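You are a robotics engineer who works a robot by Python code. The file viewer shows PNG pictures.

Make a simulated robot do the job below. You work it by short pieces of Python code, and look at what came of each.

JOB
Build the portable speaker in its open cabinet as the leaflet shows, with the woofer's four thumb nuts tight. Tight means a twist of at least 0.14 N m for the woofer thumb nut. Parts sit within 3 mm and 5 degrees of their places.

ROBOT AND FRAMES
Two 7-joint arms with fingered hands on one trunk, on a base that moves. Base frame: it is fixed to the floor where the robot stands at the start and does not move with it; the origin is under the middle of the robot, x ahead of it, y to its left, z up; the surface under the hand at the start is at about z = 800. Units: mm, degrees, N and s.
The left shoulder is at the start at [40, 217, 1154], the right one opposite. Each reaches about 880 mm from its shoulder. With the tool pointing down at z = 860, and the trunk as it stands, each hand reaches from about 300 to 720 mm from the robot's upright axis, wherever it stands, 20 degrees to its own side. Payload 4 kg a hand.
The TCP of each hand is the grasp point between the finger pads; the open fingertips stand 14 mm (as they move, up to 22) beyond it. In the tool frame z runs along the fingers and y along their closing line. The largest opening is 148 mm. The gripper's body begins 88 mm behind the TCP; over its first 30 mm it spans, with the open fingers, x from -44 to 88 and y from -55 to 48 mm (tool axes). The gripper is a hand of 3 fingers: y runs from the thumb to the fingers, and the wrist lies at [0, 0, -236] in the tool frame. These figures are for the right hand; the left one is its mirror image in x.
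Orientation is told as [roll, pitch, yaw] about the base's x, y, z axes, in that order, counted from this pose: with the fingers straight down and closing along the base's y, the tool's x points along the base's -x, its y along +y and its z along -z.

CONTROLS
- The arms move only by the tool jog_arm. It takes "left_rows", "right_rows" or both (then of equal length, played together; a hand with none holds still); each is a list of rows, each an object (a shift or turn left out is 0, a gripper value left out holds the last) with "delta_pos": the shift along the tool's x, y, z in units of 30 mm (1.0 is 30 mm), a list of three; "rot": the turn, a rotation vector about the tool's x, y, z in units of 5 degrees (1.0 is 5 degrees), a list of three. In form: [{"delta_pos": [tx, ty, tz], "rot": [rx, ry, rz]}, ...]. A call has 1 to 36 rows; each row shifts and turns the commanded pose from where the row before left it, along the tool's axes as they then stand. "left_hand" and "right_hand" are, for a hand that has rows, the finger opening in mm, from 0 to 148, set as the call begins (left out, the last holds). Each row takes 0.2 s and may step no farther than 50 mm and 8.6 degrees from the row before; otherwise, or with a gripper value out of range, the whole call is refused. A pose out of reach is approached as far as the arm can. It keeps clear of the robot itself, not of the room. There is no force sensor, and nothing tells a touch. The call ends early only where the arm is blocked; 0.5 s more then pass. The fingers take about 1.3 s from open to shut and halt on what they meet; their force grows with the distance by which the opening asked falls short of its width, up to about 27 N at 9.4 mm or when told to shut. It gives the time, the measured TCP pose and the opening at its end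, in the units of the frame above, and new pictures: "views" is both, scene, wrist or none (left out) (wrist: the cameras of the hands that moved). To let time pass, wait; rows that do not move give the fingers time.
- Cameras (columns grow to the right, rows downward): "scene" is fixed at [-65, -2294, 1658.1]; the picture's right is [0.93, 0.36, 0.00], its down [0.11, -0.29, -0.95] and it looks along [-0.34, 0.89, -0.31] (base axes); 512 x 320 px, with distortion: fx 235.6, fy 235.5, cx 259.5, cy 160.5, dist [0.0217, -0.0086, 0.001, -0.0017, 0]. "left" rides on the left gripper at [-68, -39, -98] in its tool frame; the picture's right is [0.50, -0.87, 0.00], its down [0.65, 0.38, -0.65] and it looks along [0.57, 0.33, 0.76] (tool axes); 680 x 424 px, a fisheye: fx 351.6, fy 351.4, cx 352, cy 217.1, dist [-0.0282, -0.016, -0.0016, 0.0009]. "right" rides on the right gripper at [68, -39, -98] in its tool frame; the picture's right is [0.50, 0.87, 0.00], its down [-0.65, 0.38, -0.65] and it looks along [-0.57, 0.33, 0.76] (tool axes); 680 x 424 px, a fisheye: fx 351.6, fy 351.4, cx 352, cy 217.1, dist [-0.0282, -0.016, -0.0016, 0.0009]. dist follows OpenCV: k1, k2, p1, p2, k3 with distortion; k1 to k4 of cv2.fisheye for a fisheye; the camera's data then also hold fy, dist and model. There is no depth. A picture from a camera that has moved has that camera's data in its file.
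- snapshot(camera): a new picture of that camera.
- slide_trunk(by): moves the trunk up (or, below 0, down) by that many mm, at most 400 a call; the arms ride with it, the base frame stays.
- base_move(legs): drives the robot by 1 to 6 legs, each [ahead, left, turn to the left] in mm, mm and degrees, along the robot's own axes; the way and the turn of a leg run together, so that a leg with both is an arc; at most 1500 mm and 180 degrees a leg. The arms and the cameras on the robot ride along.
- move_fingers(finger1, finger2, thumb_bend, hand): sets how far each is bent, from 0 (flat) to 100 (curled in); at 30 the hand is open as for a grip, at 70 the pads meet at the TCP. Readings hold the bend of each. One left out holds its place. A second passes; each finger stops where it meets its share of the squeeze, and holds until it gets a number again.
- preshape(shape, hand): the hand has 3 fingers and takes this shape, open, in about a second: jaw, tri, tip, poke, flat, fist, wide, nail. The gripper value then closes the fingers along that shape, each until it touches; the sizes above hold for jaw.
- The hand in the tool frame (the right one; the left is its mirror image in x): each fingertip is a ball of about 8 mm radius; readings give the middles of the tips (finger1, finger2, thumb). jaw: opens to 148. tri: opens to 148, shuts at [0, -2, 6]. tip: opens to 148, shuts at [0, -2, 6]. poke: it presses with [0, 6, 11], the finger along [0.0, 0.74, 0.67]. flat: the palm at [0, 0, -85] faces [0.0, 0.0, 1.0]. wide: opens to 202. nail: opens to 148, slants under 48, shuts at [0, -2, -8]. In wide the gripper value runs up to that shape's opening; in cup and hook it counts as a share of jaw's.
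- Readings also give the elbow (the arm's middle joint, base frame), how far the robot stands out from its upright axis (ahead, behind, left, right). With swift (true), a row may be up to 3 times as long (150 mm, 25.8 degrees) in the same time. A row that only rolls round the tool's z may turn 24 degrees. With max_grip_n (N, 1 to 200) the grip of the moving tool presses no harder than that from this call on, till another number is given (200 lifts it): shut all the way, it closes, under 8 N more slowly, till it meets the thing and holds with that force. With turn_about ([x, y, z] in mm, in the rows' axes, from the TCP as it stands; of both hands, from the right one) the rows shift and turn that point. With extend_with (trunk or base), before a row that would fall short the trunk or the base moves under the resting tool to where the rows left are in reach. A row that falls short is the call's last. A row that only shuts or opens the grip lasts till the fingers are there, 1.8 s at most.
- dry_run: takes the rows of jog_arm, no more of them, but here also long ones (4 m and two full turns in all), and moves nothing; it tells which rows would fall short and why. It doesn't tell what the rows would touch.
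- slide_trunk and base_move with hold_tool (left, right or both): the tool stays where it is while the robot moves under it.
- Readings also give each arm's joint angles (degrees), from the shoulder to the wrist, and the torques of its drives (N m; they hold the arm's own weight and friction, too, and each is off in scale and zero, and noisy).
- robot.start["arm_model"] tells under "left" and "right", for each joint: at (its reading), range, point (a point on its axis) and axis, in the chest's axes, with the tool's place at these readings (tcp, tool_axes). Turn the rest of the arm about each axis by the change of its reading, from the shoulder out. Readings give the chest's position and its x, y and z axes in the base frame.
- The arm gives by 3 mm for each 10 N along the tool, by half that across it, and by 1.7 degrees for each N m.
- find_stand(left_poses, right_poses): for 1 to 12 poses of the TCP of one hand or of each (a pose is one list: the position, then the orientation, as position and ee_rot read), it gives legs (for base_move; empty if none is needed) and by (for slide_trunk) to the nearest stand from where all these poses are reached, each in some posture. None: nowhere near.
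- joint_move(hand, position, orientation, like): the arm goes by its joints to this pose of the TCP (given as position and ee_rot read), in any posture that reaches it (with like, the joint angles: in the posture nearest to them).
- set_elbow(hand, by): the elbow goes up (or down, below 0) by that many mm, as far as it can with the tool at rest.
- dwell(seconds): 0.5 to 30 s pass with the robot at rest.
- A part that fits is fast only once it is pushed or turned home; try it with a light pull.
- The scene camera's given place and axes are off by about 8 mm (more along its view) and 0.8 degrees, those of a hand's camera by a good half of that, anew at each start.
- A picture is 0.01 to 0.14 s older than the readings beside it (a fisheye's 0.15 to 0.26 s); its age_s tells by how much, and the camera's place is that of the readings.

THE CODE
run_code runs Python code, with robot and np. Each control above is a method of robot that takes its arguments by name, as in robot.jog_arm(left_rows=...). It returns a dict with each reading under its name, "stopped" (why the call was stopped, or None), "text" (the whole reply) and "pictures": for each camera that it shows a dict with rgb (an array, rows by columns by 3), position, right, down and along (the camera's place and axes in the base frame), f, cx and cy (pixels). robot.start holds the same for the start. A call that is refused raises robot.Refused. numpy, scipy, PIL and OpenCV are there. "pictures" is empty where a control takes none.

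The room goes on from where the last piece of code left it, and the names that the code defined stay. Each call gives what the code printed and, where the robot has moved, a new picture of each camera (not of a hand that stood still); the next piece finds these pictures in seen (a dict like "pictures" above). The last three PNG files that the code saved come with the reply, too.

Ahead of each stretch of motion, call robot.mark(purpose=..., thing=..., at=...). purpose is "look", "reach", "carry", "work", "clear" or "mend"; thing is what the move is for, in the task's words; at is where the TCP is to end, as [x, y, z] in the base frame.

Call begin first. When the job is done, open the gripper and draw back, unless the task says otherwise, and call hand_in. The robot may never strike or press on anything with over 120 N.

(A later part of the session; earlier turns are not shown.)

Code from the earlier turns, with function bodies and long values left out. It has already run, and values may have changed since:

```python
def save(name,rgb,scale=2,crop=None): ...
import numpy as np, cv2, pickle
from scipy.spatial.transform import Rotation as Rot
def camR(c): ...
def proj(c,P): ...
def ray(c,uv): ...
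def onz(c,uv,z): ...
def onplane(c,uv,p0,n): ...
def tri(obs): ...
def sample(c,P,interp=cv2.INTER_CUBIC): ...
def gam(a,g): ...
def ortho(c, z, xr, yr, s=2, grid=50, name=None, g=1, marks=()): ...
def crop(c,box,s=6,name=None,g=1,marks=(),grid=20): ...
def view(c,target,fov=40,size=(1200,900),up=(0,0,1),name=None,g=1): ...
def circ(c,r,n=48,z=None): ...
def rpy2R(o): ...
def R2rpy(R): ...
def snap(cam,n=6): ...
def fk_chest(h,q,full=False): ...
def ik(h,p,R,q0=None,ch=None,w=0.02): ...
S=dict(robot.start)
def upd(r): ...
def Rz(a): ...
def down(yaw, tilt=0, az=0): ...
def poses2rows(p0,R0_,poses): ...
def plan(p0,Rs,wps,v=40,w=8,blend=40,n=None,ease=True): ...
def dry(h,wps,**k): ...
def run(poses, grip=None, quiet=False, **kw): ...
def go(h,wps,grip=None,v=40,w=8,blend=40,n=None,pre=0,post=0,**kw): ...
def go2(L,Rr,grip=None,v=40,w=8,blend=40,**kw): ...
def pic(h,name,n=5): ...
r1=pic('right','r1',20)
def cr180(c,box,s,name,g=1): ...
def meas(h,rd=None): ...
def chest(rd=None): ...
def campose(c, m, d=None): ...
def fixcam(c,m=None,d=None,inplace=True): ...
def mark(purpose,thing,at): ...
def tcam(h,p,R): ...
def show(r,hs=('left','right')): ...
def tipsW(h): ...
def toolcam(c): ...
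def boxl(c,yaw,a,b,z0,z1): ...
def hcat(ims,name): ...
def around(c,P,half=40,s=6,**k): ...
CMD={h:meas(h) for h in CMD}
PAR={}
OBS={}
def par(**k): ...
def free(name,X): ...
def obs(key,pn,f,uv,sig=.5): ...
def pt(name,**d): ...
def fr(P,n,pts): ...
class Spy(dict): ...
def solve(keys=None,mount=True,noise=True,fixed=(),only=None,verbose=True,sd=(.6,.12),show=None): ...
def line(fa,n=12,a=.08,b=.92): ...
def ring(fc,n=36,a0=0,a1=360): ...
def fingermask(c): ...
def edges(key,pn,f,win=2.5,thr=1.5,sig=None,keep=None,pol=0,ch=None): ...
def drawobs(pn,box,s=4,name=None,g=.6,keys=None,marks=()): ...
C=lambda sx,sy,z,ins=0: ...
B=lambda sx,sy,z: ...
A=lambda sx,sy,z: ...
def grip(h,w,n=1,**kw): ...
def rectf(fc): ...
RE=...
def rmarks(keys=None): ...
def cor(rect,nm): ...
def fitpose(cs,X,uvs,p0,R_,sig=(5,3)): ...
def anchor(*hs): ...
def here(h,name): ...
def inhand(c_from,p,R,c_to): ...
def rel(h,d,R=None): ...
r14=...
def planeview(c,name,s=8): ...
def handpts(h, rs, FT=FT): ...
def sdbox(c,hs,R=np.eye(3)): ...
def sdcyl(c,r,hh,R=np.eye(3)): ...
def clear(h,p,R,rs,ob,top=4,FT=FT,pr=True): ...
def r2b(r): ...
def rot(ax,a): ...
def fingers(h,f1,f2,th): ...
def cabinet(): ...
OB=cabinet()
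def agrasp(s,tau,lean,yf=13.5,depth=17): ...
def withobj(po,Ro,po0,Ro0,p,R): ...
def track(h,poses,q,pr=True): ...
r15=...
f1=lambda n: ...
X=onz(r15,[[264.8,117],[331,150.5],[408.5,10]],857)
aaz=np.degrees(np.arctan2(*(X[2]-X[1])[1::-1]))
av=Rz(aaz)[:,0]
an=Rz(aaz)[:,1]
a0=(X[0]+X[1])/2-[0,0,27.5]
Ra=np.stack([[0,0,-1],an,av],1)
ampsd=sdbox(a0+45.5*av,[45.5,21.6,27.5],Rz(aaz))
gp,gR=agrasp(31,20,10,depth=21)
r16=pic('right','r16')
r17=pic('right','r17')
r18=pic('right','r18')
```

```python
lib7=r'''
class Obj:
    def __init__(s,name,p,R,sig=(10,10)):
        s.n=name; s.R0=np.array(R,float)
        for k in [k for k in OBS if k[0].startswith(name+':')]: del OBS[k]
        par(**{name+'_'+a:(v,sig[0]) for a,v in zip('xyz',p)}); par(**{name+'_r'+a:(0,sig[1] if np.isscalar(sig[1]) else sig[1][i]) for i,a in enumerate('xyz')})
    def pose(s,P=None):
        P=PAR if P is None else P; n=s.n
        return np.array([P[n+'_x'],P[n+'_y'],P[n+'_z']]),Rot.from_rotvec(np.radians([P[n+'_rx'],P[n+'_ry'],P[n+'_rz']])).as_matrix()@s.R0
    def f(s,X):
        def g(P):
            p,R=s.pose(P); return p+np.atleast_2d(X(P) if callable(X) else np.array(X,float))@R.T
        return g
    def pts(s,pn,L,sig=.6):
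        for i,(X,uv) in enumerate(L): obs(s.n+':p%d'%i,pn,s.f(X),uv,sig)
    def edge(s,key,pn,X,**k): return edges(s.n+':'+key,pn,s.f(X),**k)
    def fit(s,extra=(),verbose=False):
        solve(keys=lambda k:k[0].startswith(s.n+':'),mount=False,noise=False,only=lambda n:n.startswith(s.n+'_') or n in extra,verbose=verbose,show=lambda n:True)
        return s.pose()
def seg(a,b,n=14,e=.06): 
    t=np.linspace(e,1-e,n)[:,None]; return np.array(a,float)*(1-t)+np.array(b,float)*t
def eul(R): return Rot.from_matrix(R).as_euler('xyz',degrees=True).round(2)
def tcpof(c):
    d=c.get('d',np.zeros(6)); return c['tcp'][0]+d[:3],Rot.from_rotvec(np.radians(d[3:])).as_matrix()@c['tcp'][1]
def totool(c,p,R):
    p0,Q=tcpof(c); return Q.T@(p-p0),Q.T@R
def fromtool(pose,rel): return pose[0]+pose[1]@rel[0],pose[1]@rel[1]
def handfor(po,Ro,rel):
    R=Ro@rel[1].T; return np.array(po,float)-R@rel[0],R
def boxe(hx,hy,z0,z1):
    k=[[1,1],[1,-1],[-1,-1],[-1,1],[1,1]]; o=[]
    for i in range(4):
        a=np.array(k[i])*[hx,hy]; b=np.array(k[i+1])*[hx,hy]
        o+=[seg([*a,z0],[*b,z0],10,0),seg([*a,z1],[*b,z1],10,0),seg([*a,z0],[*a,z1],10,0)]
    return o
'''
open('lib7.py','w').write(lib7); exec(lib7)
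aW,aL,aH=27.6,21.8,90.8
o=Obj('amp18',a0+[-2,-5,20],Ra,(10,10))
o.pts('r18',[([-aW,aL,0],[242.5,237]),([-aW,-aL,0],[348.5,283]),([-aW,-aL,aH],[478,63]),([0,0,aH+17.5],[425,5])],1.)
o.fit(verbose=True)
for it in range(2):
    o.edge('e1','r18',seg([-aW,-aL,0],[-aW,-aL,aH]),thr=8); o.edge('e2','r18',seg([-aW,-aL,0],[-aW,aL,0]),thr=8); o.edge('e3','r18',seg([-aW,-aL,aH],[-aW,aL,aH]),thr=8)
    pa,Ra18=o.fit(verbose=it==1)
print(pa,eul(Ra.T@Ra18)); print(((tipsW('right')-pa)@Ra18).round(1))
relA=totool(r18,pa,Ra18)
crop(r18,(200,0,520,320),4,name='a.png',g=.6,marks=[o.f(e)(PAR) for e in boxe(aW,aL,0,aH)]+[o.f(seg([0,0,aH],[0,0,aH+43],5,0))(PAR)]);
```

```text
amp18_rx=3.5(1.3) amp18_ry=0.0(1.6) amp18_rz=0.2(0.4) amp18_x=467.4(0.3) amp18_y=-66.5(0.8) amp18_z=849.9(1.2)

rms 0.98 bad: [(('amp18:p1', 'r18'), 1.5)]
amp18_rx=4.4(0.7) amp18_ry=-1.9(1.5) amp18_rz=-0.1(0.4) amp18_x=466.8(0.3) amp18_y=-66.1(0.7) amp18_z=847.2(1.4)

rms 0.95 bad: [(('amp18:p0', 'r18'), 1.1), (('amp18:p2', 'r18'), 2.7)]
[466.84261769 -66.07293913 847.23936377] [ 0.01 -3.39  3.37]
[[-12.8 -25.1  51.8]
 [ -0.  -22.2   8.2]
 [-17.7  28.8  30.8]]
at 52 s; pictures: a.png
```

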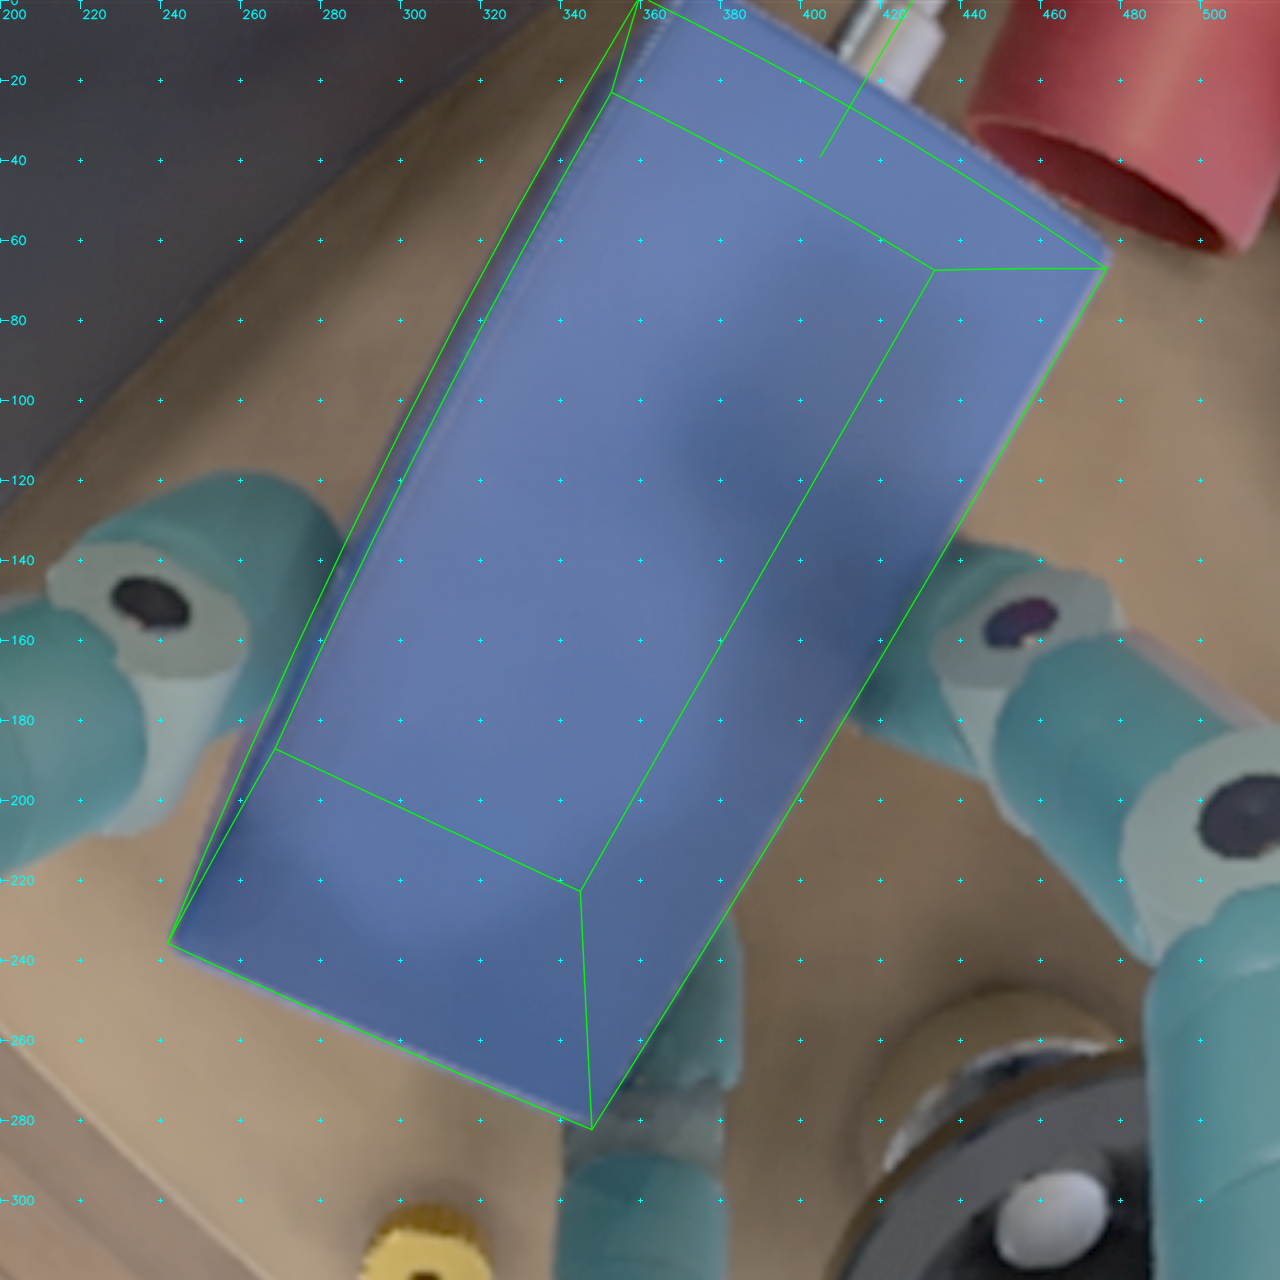

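```python
aH=92.5; aL=22; aW=28
o=Obj('amp18',pa,Ra18,(10,10))
o.pts('r18',[([-aW,aL,0],[242,237]),([-aW,-aL,0],[348.5,283]),([-aW,-aL,aH],[478.5,62.5]),([-aW,aL,aH],[372,-6]),([aW,aL,aH],[348,17])],1.5)
o.fit()
for it in range(3):
    o.edge('e1','r18',seg([-aW,-aL,0],[-aW,-aL,aH]),thr=8); o.edge('e2','r18',seg([-aW,-aL,0],[-aW,aL,0]),thr=8); o.edge('e3','r18',seg([-aW,-aL,aH],[-aW,aL,aH]),thr=8); o.edge('e4','r18',seg([aW,aL,0],[aW,aL,aH]),thr=5)
    pa,Ra18=o.fit(verbose=it==2)
print(pa,eul(Ra.T@Ra18)); print(((tipsW('right')-pa)@Ra18).round(1))
relA=totool(r18,pa,Ra18)
crop(r18,(200,0,520,320),3,name='a.png',g=.6,marks=[o.f(e)(PAR) for e in boxe(aW,aL,0,aH)]+[o.f(seg([0,0,aH],[0,0,aH+43],5,0))(PAR)])
anchor()
Ro=Rz(60)@rot([0,1,0],90-42); po=np.array([465,-40,985.])
hp,hR=handfor(po,Ro,relA); print(hp,hR[:,2])
wpR=[(CMD['right'][0]+[-8,-22,60],None),(hp,hR)]
ampP=np.array([[x,y,z] for x in(-aW,aW) for y in(-aL,aL) for z in(0,aH)]+[[0,0,aH+43]])
for p,R in plan(*CMD['right'],wpR):
    q,Q=fromtool((p,R),relA); X=q+ampP@Q.T
    print(min((round(float(f(X).min()),0),n) for n,f in OB.items()),clear('right',p,R,(29,31,35),OB,pr=False)[0])
dry('right',wpR)
# left grasp in the amp frame
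def lgrasp(lean=12,depth=11,yf=10,dy=3):
    R=rot([1,0,0],-lean)@down(90); m=np.array([-(aW+7),dy,aH-depth]); return m-R@[0,yf,6],R
lp_,lR_=lgrasp(); print(lp_)
lp=po+Ro@lp_; lR=Ro@lR_; print(lp,lR[:,2])
wpL=[([560,300,1130],down(70)),(lp-95*lR[:,2],lR)]
dry('left',wpL+[(lp,lR)],w=8.4)
fin=np.array([529.6,62.8,813])
for rs in((14,14,62),(26,26,70)): clear('left',fin+lp_,lR_,rs,cabinet())
```

```text
amp18_rx=2.1(0.2) amp18_ry=4.7(0.7) amp18_rz=-1.0(0.2) amp18_x=466.1(0.1) amp18_y=-63.6(0.2) amp18_z=850.7(0.5)

rms 1.09 bad: [(('amp18:p0', 'r18'), 3.3), (('amp18:p1', 'r18'), 0.9), (('amp18:p3', 'r18'), 3.3), (('amp18:p4', 'r18'), 1.6)]
[466.06225697 -63.60119029 850.72256805] [1.36 0.18 6.98]
[[-14.4 -25.8  51.3]
 [  1.2 -24.9   8.6]
 [-14.6  27.7  28.8]]
[ 475.04546129  -36.0155515  1017.92636441] [ 0.39341505  0.79184812 -0.46712007]
(23.0, 'wR') (21.1, 'wR', 'th1')
(31.0, 'wR') (32.0, 'wR', 'th1')
(31.0, 'wR') (40.5, 'wR', 'th1')
(24.0, 'wR') (45.6, 'wR', 'th0')
(13.0, 'wR') (46.2, 'wR', 'th0')
(17.0, 'wR') (49.2, 'wR', 'th0')
(36.0, 'wR') (54.3, 'wR', 'th0')
(39.0, 'wR') (61.1, 'wR', 'th0')
(36.0, 'wR') (69.0, 'wR', 'th0')
(37.0, 'wR') (74.4, 'wR', 'f20')
(39.0, 'wR') (75.0, 'wR', 'f20')
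11 rows: every row is in reach
right fingertips at the last pose, as now bent (base frame): [[500.0, 55.0, 1031.0], [492.0, 37.0, 991.0], [444.0, 59.0, 1017.0]]
[-25.           4.24747014  87.3688856 ]
[ 485.421318      3.86570062 1062.03981604] [-0.18339586 -0.73347433 -0.6545085 ]
25 rows: every row is in reach
left fingertips at the last pose, as now bent (base frame): [[398.0, 69.0, 1080.0], [536.0, 41.0, 1100.0], [496.0, 132.0, 998.0]]
[(-0.3, 'ledR', 'f21'), (5.5, 'wR', 'f21'), (48.3, 'wN', 'f11'), (54.6, 'wF', 'th1')]
[(-7.3, 'ledR', 'f20'), (-1.0, 'wR', 'f21'), (43.5, 'wN', 'f11'), (52.5, 'wF', 'th0')]
at 52 s; pictures: scene, a.png
```

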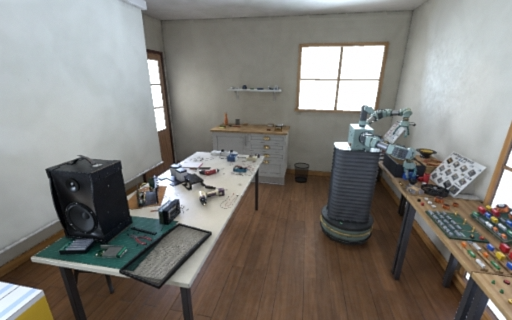

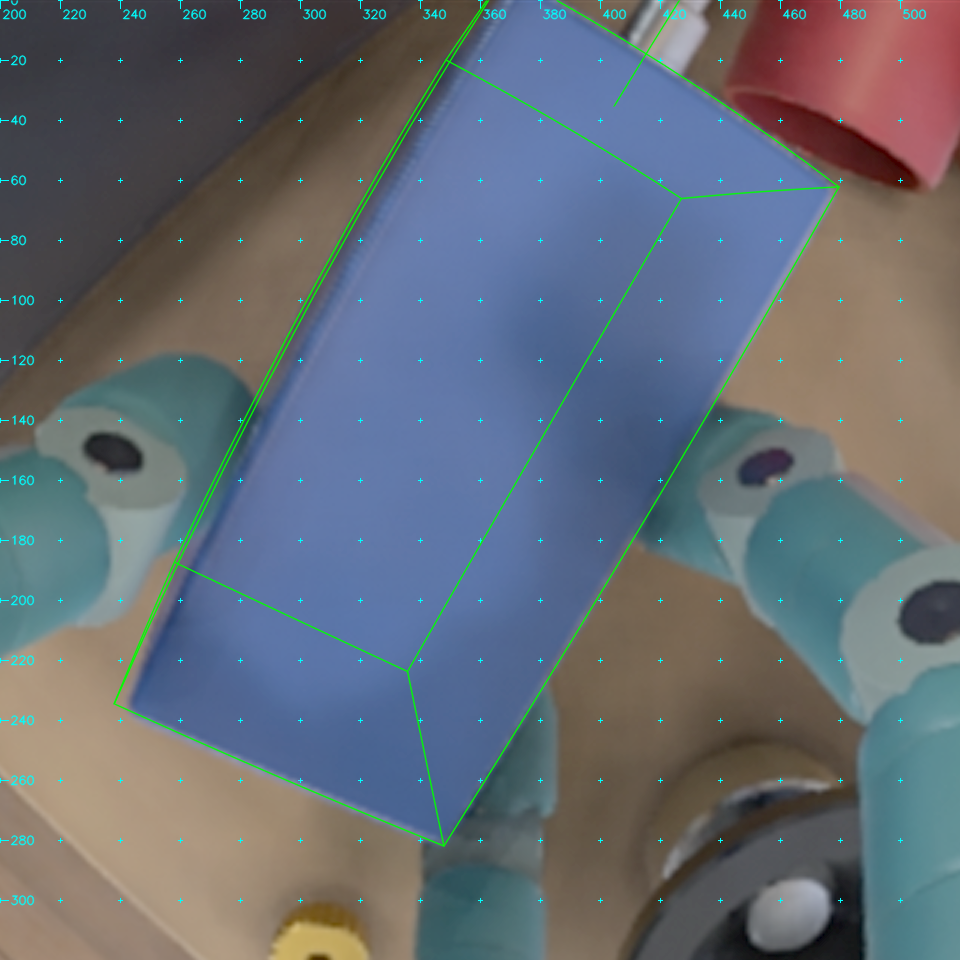

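```python
print(onz(r14,[[316.5,10],[308,70],[299,160]],921).round(1))
lp_,lR_=lgrasp(17,11,8.5,4)
for rs in((14,14,62),(18,18,74)): clear('left',fin+lp_,lR_,rs,cabinet())
lp=po+Ro@lp_; lR=Ro@lR_
wpL=[([560,300,1135],down(70)),(lp-100*lR[:,2],lR)]
r=dry('left',wpL+[(lp,lR)],w=8.4)
if 'every row' in r['text']:
    mark('mend','amp',lp)
    fingers('left',r2b(17),r2b(17),r2b(74))
    go2(wpL,wpR,w=8.4)
    l2=pic('left','l2'); r19=pic('right','r19')
    hcat([crop(l2,(150,0,560,330),2.4,g=.6),crop(r19,(150,0,560,330),2.4,g=.6)],'a.png')
```

```text
[[480.3  34.3 921. ]
 [519.2  34.  921. ]
 [585.7  34.1 921. ]]
[(3.4, 'ledR', 'f21'), (10.9, 'wR', 'f21'), (46.8, 'wN', 'f11'), (56.0, 'wF', 'th1')]
[(0.8, 'ledR', 'f21'), (8.9, 'wR', 'f21'), (45.2, 'wN', 'f11'), (50.7, 'wF', 'th0')]
25 rows: every row is in reach
left fingertips at the last pose, as now bent (base frame): [[397.0, 63.0, 1078.0], [535.0, 45.0, 1106.0], [494.0, 131.0, 1000.0]]
left [ 586.1  501.7 1116.6] [ 0.   0.  -0.1] err [-2.   1.4  1.8] [0. 0. 0.] w 72.8 bend [65.0, 65.0, 36.0] tips [[-14.4, 9.0, 5.6], [15.3, 8.6, 5.5], [0.3, -78.2, 5.7]] 
  q [123.7, 45.3, -107.2, 86.6, -109.5, 122.3, -92.7] tq [16.36, -3.61, 6.66, -1.41, -0.18, 0.09, 0.15]
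clock 54.1 chest [  82.8  198.  1153.9]
left [ 494.2   79.8 1128.4] [ 49.4  11.4 162.8] err [ 0.4 -0.   1.3] [-0.2 -0.1 -0. ] w 72.8 bend [65.0, 65.0, 36.0] tips [[-14.4, 9.0, 5.6], [15.3, 8.6, 5.5], [0.3, -78.2, 5.7]] 
  q [78.2, 12.5, -47.8, 105.7, -114.2, 97.2, 128.2] tq [17.49, 1.34, 6.61, 1.1, -0.03, -0.5, 0.14]
right [ 475.8  -37.5 1018.5] [  -2.6   62.4 -119.5] err [ 0.8 -1.5  0.6] [ 0.3  0.  -0.2] w 43.2 bend [58.0, 56.0, 56.0] tips [[19.9, 19.9, 11.0], [-25.6, 18.6, 11.0], [-0.7, -34.1, 6.0]] 
  q [88.8, 89.2, -94.3, 130.7, -63.7, 36.2, -143.6] tq [4.5, -0.43, 6.9, 1.58, 0.29, -0.69, 0.07]
clock 60.1 chest [  80.9  195.8 1153.9]
at 60 s; pictures: scene, right, left, a.png
```

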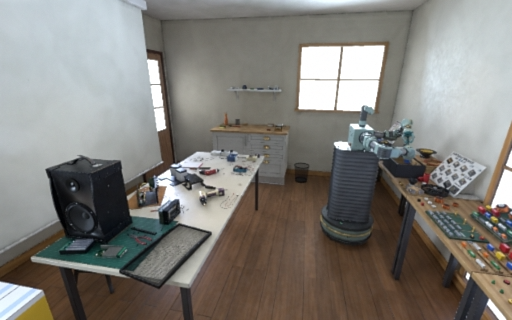

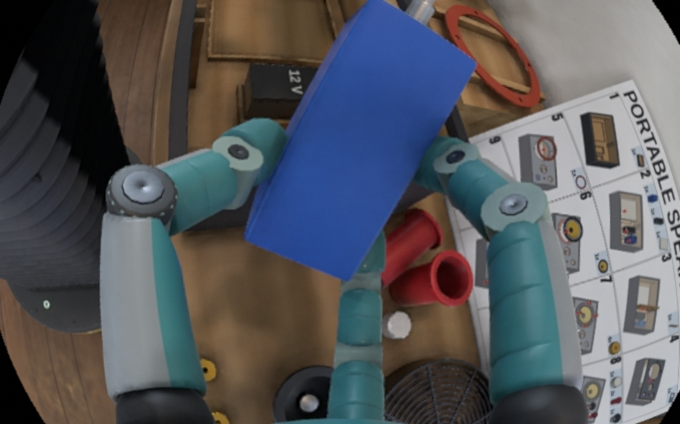

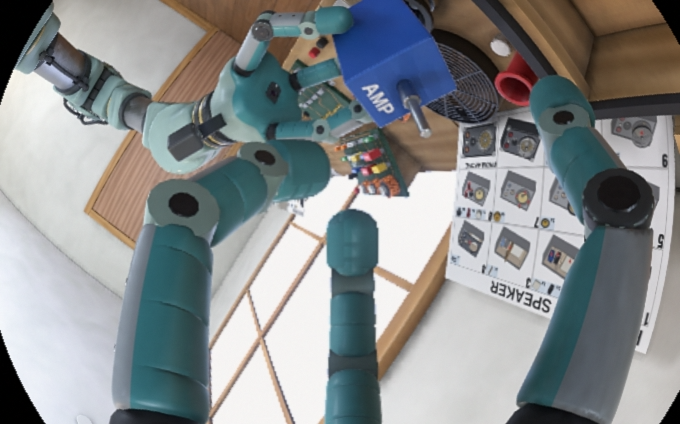

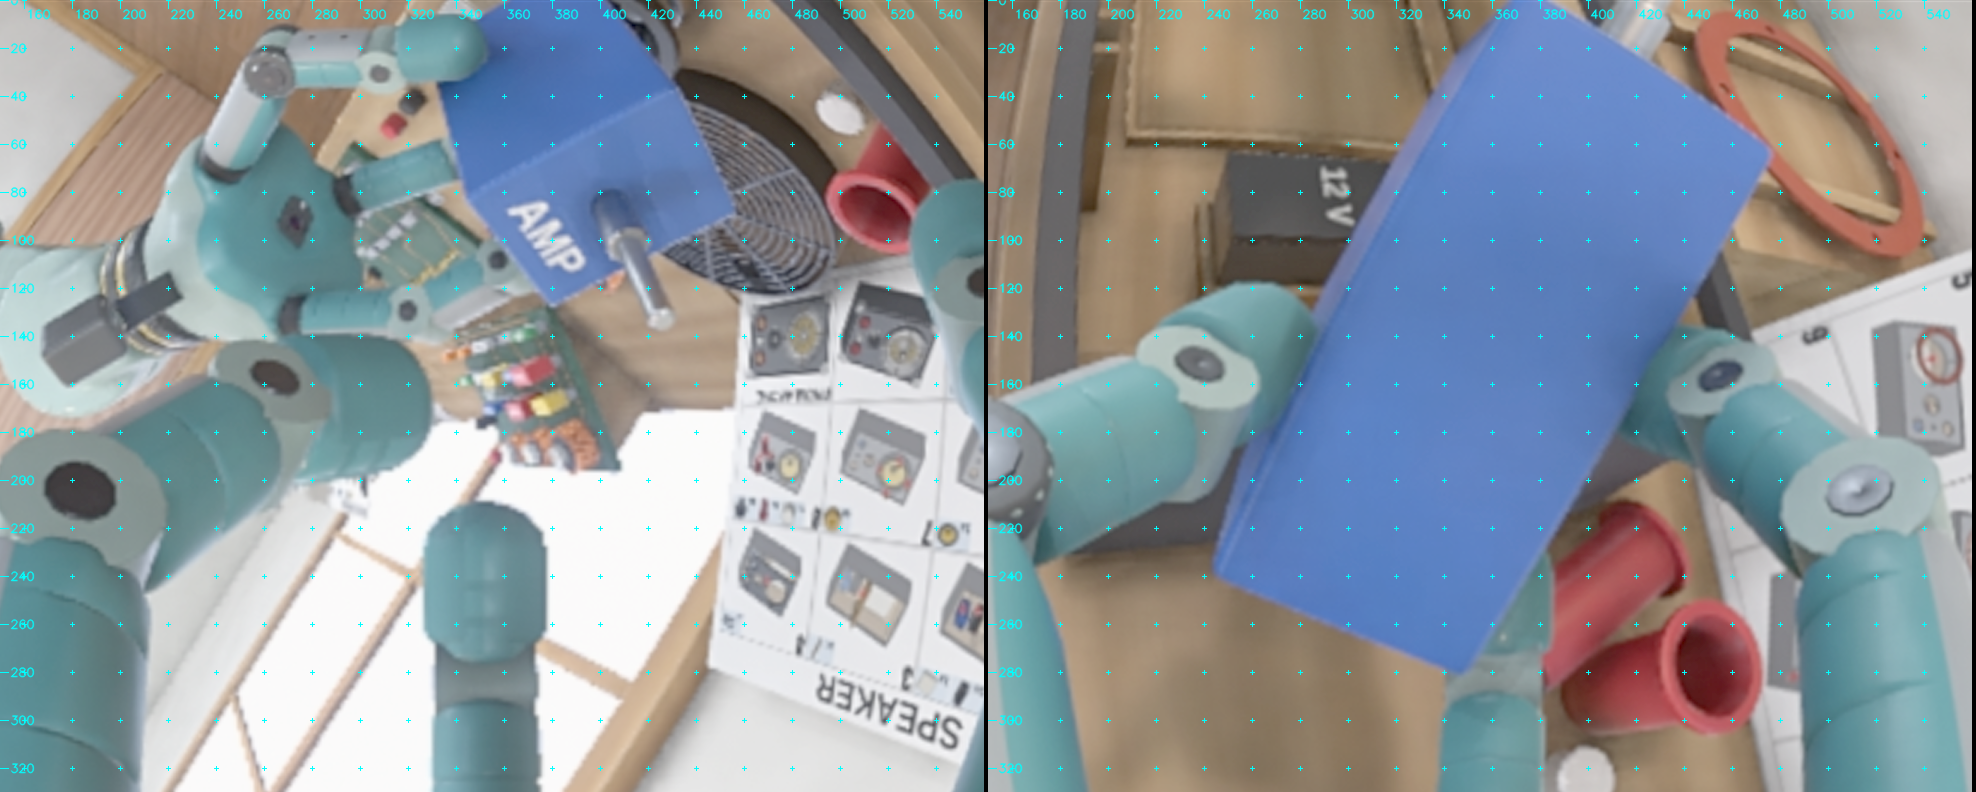

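```python
crop(l2,(320,0,560,160),7,name='a.png',g=.8)
crop(l2,(430,60,680,370),4.5,name='b.png',g=.8)
hcat([crop(r19,(440,60,680,424),3.5,g=.8),crop(r1,(150,0,500,330),2.9,g=.8)],'c.png')
```

```text
at 60 s; pictures: a.png, b.png, c.png
```

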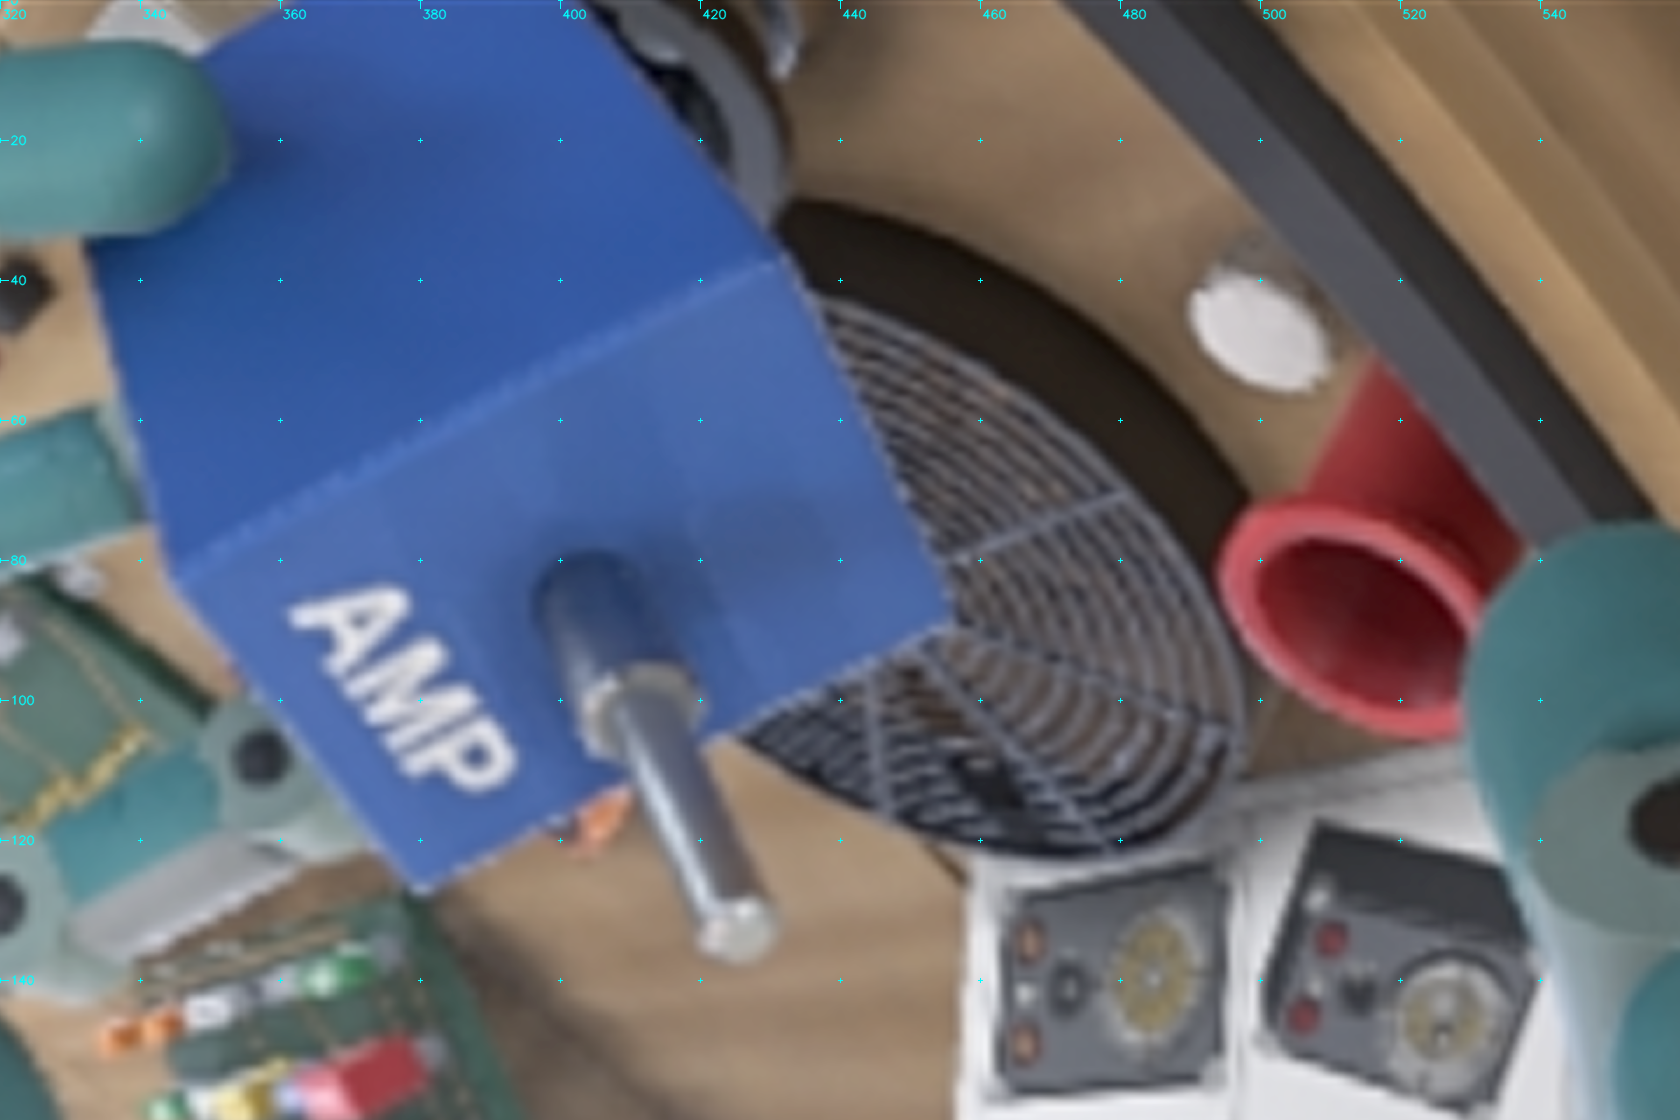

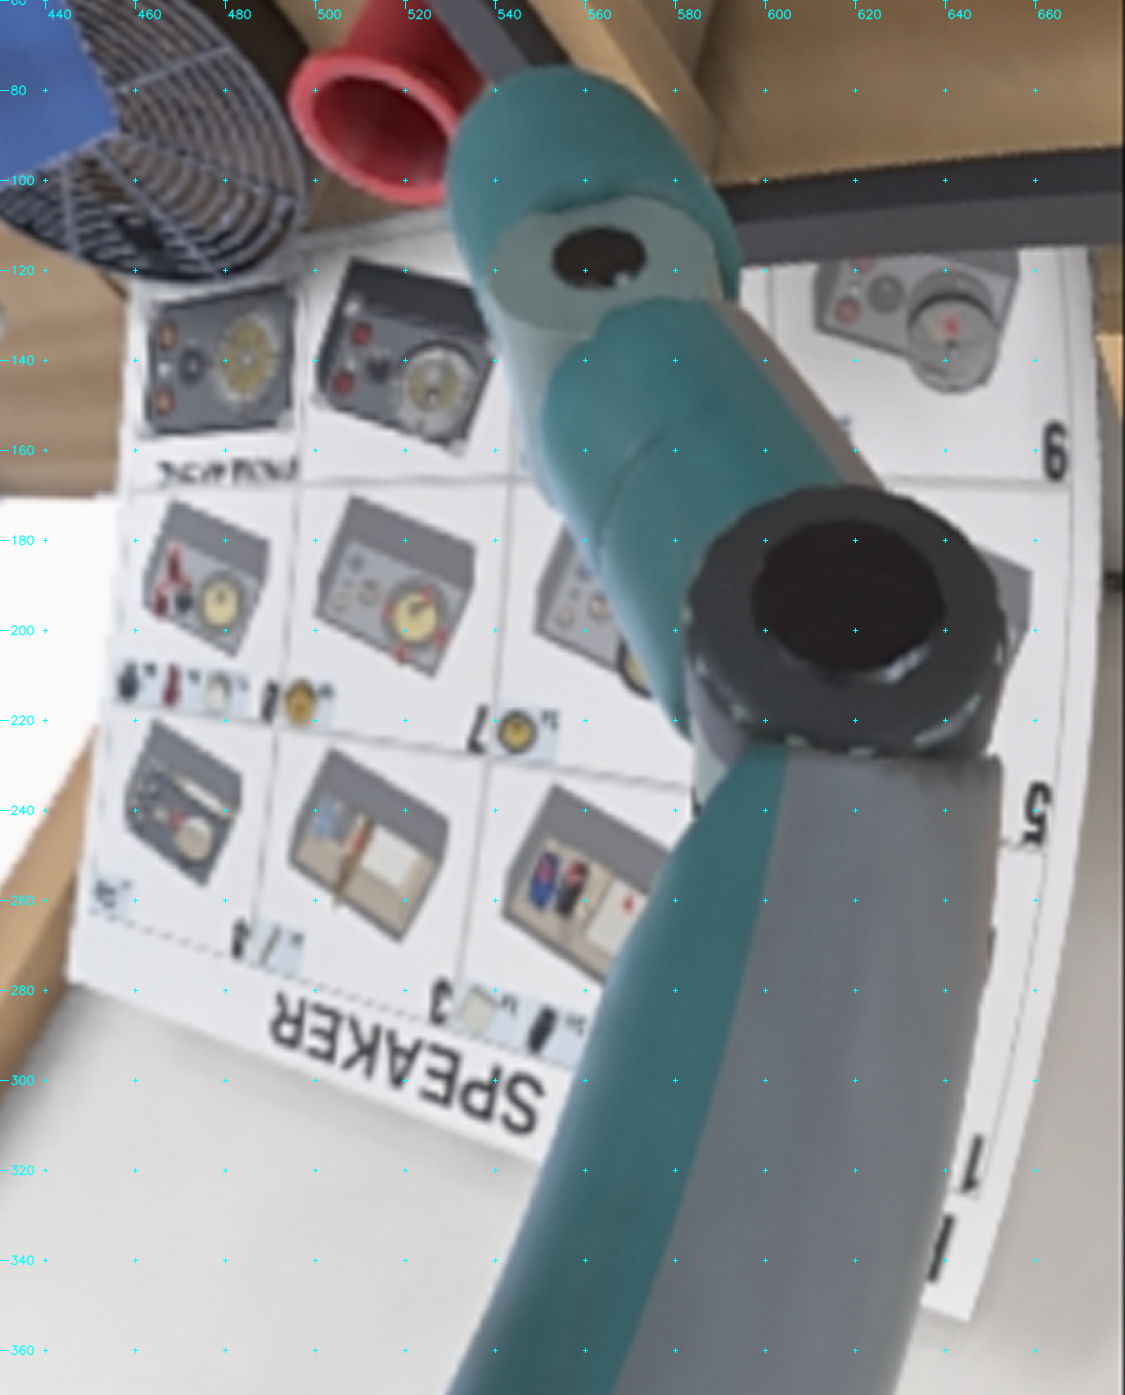

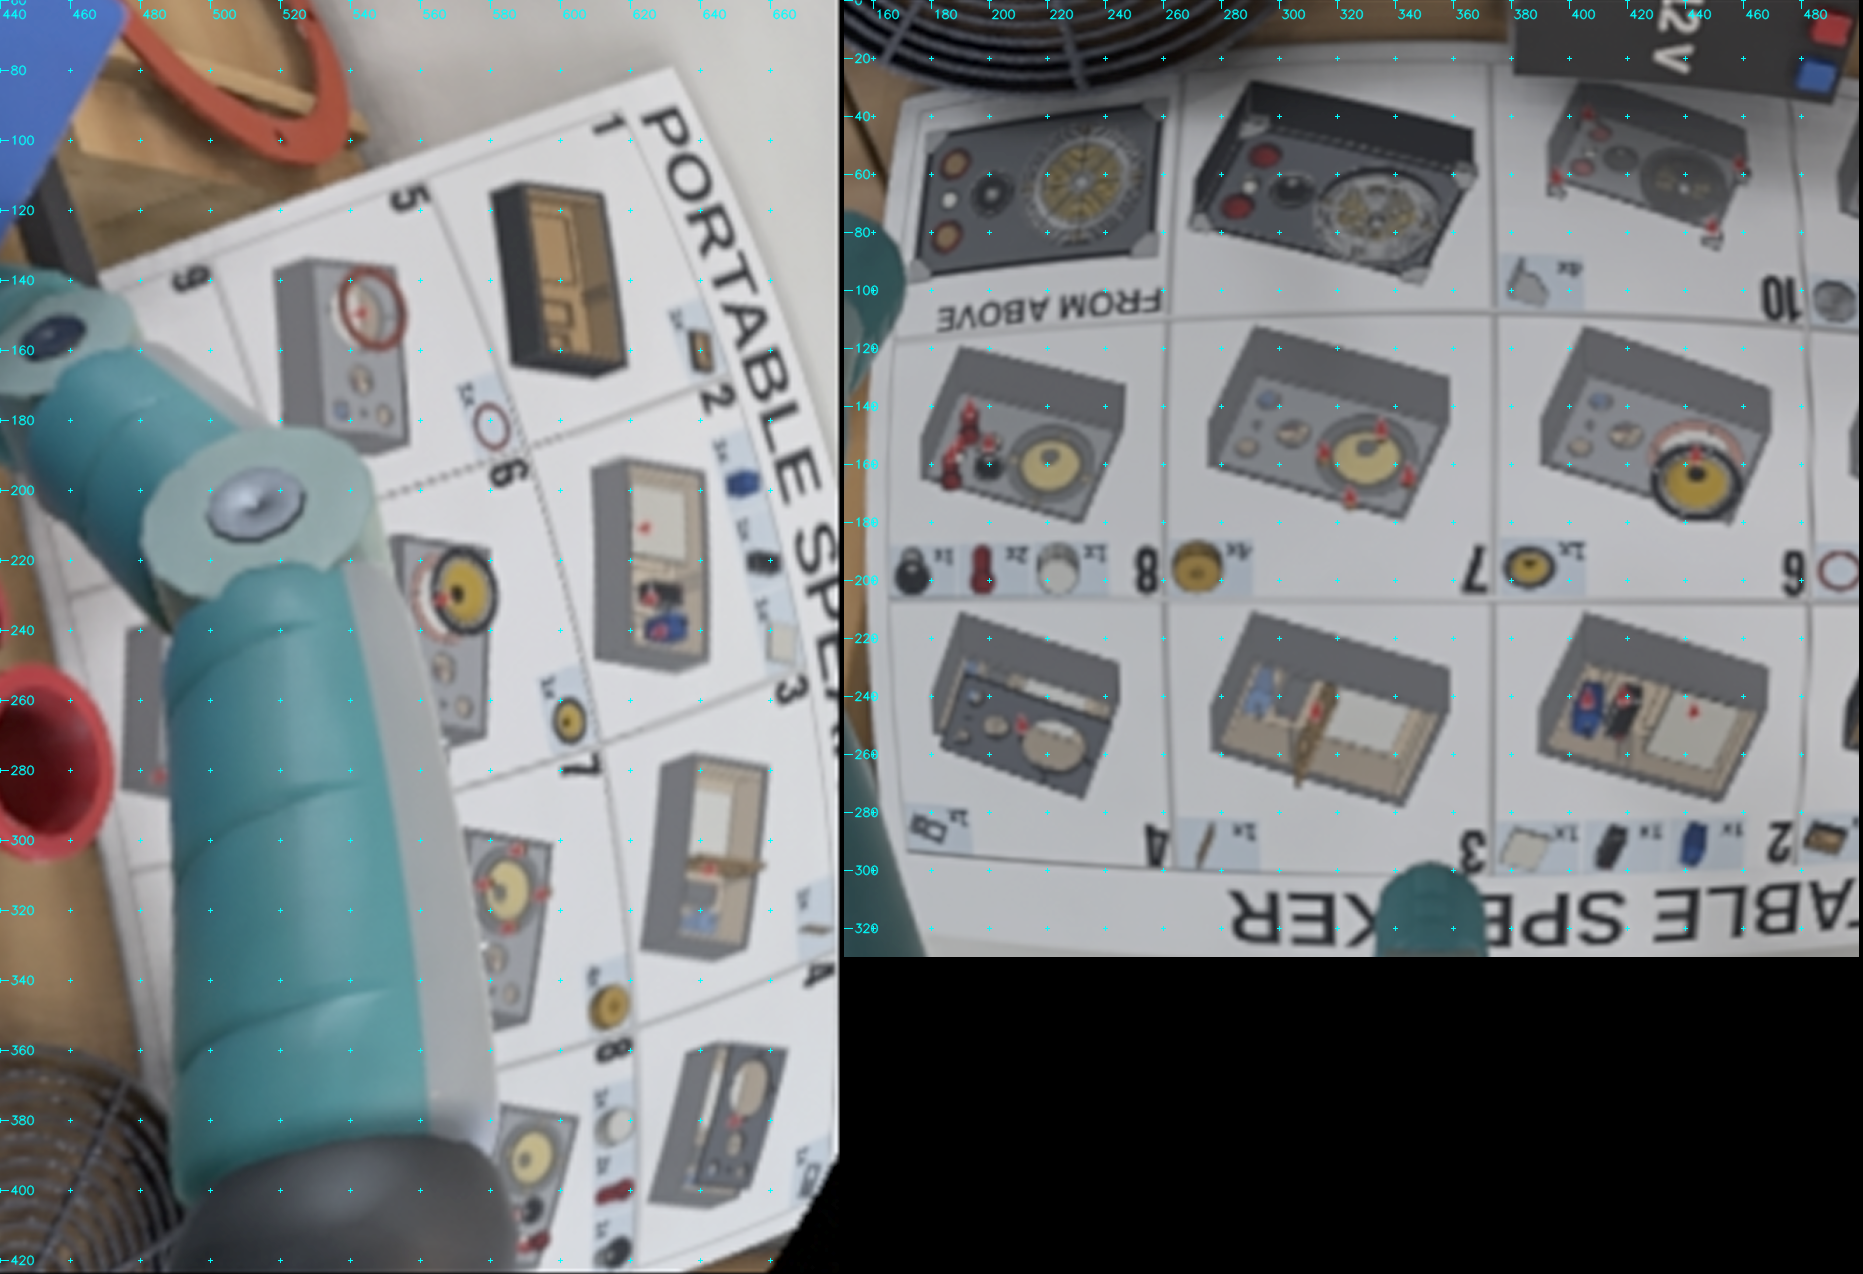

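```python
pt('ic6',r1=[386,195.5],l2=[544.7,222.5],r19=[602.5,265.7]); pt('ar2',r1=[442.8,245],l2=[569.5,260.7],r19=[624.2,210.3]); pt('ic7',r1=[271.8,195.5],l2=[496.5,216.3],r19=[614,347.3])
pt('hub',r1=[231.8,62.5],l2=[484.6,139.8]); pt('ltl',l2=[645.3,353.3],r19=[632,79]); pt('ar9',l2=[641.3,132.5],r1=[533.7,79])
obs('knob','l2',f1('knob'),[500,47.5]); obs('knob','r19',f1('knob'),[398.7,325],1)
for k in [k for k in OBS if k[0].startswith('amp18')]: del OBS[k]
o=Obj('amp19',*fromtool(r19['tcp'],relA),(10,10))
AP=lambda sx,sy,top,dz=None:(lambda P:[sx*P['aW'],sy*P['aL'],(P[dz or 'az']-P['tz'])*top])
o.pts('l2',[(AP(-1,1,1),[344.5,83.5]),(AP(1,1,1),[431.5,36.5]),(AP(1,-1,1),[457,89]),(AP(-1,-1,1),[380,128]),(AP(0,0,1,'ash'),[425.3,133]),(AP(0,0,1,'abz'),[411.5,101.5])])
o.pts('r19',[(AP(-1,1,0),[244,239]),(AP(-1,-1,0),[347,281.5]),(AP(-1,-1,1),[476.5,64])],1.)
solve(show=lambda n:n[0]=='a' and '.' not in n or n in('tz','cz','cx','cy'))
for k in('coR','ciR','coF'): print(edges(k,'l2',line(RE[k[:2]][k[2]],40),win=2.5,thr=5))
solve(show=lambda n:n[0]=='a' and '.' not in n or n in('tz','cz','cx','cy'))
pa,Ra19=o.pose(); print(pa,eul(Ro.T@Ra19),((tipsW('right')-pa)@Ra19).round(1))
```

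```text
aL=21.6(0.1) aW=27.6(0.2) aa=-6.9(0.2) abz=911.7(0.9) amp19_rx=0.6(0.4) amp19_ry=1.5(0.3) amp19_rz=1.6(0.3) amp19_x=465.9(0.6) amp19_y=-40.5(0.7) amp19_z=983.7(1.0) apL=26.8(0.1) apW=32.8(0.2) apt=-137.2(0.4) ash=937.6(0.8) atz=832.4(0.9) ax=456.4(0.4) ay=-42.4(0.3) az=895.0(0.8) cx=530.2(0.4) cy=200.6(0.4) cz=935.3(0.7) tz=803.0(0.8)
left [-1.98  2.34  3.63  0.06  0.13  0.32] [0.99 0.92 0.74 0.12 0.14 0.09]
right [ 1.17  3.59 -1.1  -0.08 -0.37  0.4 ] [0.4  0.57 0.63 0.08 0.08 0.07]
r11 [-0.18 -0.73  0.38 -0.06 -0.03  0.01]; r14 [-0.81 -0.08 -0.3  -0.09  0.11  0.04]; r15 [-0.41 -0.73 -0.14 -0.06  0.05 -0.04]; r19 [ 0.37 -0.03 -0.09 -0.04  0.03 -0.05]; r3 [ 0.72 -0.2  -0.62 -0.01 -0.03  0.05]; r4 [ 0.24  0.16  0.33 -0.08  0.01 -0.11]; r6 [ 0.52 -0.1  -0.9  -0.07 -0.03 -0.06]; r7 [-0.02 -0.14  1.15 -0.02  0.   -0.02]; 
rms 0.48 bad: [(('cFRb', 'r3'), 1.3), (('cFLi', 'l0'), 0.9), (('boNR', 'r0'), 0.9), (('fl-11', 'r6'), 0.9), (('fl1-1', 'r6'), 1.2), (('bNR', 'r4'), 1.0), (('bNL', 'r4'), 0.9), (('bFRb', 'r4'), 2.2), (('diNR', 'r7'), 0.9), (('aoFR', 'r10'), 0.9), (('aoFL', 'r10'), 1.1), (('aiNL', 'r14'), 1.3), (('amp19:p1', 'r19'), 1.6), (('amp19:p2', 'r19'), 1.8)]
15
16
10
aL=21.7(0.1) aW=27.7(0.2) aa=-6.9(0.2) abz=911.8(0.9) amp19_rx=0.6(0.5) amp19_ry=1.5(0.3) amp19_rz=1.4(0.3) amp19_x=465.9(0.6) amp19_y=-40.4(0.7) amp19_z=983.1(0.9) apL=26.8(0.1) apW=32.8(0.2) apt=-137.1(0.4) ash=937.7(0.8) atz=832.7(0.9) ax=456.4(0.4) ay=-42.5(0.3) az=895.2(0.7) cx=530.2(0.3) cy=200.4(0.4) cz=935.6(0.6) tz=803.0(0.8)
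left [-1.49  2.34  3.25  0.05  0.09  0.32] [0.91 0.86 0.64 0.11 0.13 0.09]
right [ 1.11  3.62 -1.26 -0.09 -0.37  0.4 ] [0.39 0.56 0.62 0.08 0.08 0.07]
r11 [-0.15 -0.77  0.4  -0.05 -0.03  0.01]; r14 [-0.79 -0.11 -0.34 -0.08  0.1   0.04]; r15 [-0.39 -0.79 -0.12 -0.06  0.05 -0.03]; r19 [ 0.39  0.09 -0.1  -0.04  0.03 -0.04]; r3 [ 0.63 -0.26 -0.62 -0.01 -0.04  0.06]; r4 [ 0.17  0.14  0.33 -0.08  0.01 -0.1 ]; r6 [ 0.51 -0.18 -0.82 -0.08 -0.03 -0.07]; r7 [-0.02 -0.19  1.2  -0.02  0.   -0.02]; 
rms 0.48 bad: [(('cFRb', 'r3'), 1.4), (('cFLi', 'l0'), 0.9), (('boNR', 'r0'), 0.9), (('fl-11', 'r6'), 0.9), (('fl1-1', 'r6'), 1.2), (('bNR', 'r4'), 1.0), (('bNL', 'r4'), 0.9), (('bFRb', 'r4'), 2.2), (('diNR', 'r7'), 0.9), (('aoFR', 'r10'), 0.9), (('aoFL', 'r10'), 1.1), (('aiNL', 'r14'), 1.3), (('amp19:p1', 'r19'), 1.4), (('amp19:p2', 'r19'), 2.4)]
[465.90669709 -40.35224617 983.1358648 ] [ 0.31 -0.05  2.15] [[-17.9 -25.4  52.3]
 [ -2.1 -25.1   9.6]
 [-16.   28.   29.7]]
at 60 s; pictures: none, as the robot has not moved
```

```python
aW,aL,aH=PAR['aW'],PAR['aL'],PAR['az']-PAR['tz']
def cabinet():
    x,y,W,L,z=PAR['cx'],PAR['cy'],PAR['cW'],PAR['cL'],PAR['cz']; zc=(z+802)/2; hz=(z-802)/2
    return dict(wR=sdbox([x,y-L+6,zc],[W,6,hz]),wL=sdbox([x,y+L-6,zc],[W,6,hz]),wN=sdbox([x-W+6,y,zc],[6,L,hz]),wF=sdbox([x+W-6,y,zc],[6,L,hz]),
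      ledR=sdbox([x,y-L+18,z-22],[W-12,6,10]),ledL=sdbox([x,y+L-18,z-22],[W-12,6,10]),table=sdbox([680,200,PAR['tz']-20],[300,900,20]))
fin=np.array([PAR['cx'],PAR['cy']+PAR['apt'],PAR['tz']+12])
lp_,lR_=lgrasp(19,13.5,7,3.5)
for rs in((13,13,62),(17,17,76)): clear('left',fin+lp_,lR_,rs,cabinet())
lp=pa+Ra19@lp_; lR=Ra19@lR_
print(((lp+np.array(S['left_fingertips'])@lR.T-pa)@Ra19).round(1))
# hand against hand
PR_,RR_,LR_=handpts('right',(29,31,35)); XR=meas('right')[0]+PR_@meas('right')[1].T
clear('left',lp,lR,(17,17,78),dict(rh=lambda X:(np.linalg.norm(X[:,None]-XR[None],axis=2)-RR_).min(1),amp=sdbox(pa+Ra19@[0,0,aH/2],[aW,aL,aH/2],Ra19),shaft=sdcyl(pa+Ra19@[0,0,aH+21],5,22,Ra19)))
anchor('left')
d=l2['d'][:3]; print(d)
go('left',[(lp-d-50*lR[:,2]-2.5*Ra19[:,0],lR),(lp-d-2.5*Ra19[:,0],lR)],v=18,blend=15)
l3=pic('left','l3'); r20=pic('right','r20')
hcat([crop(l3,(200,0,600,330),2.6,g=.7),crop(r20,(200,0,560,330),2.2,g=.6)],'a.png')
print(((tipsW('left')-pa)@Ra19).round(1))
```

```text
[(5.1, 'ledR', 'f21'), (13.0, 'wR', 'f21'), (46.6, 'wN', 'f11'), (56.4, 'wF', 'th1')]
[(3.0, 'ledR', 'f21'), (10.9, 'wR', 'f21'), (45.0, 'wN', 'f11'), (49.6, 'wF', 'th0')]
[[-36.7  17.2  74.4]
 [-36.3 -10.8  84.1]
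 [ 50.5   3.3  79.1]]
[(0.5, 'amp', 'f20'), (12.2, 'rh', 'f20'), (25.0, 'shaft', 'th2')]
[-0.04366487  0.12166179 -0.04663361]
left [ 4.8140e+02 -1.0000e+00  1.0622e+03] [ 49.   10.6 165.4] err [-2.4  0.9 -0. ] [ 0.1  0.2 -0. ] w 72.8 bend [65.0, 65.0, 36.0] tips [[-14.4, 9.0, 5.6], [15.3, 8.6, 5.5], [0.3, -78.2, 5.7]] 
  q [72.6, 3.4, -55.7, 104.2, -125.4, 90.2, 136.4] tq [16.87, -0.59, 6.99, 2.51, -0.15, -0.47, 0.21]
clock 62.4 chest [  80.8  195.3 1153.9]
[[-39.5  19.7  74. ]
 [-39.   -8.4  83.7]
 [ 47.8   6.   78.7]]
at 62 s; pictures: scene, left, a.png
```

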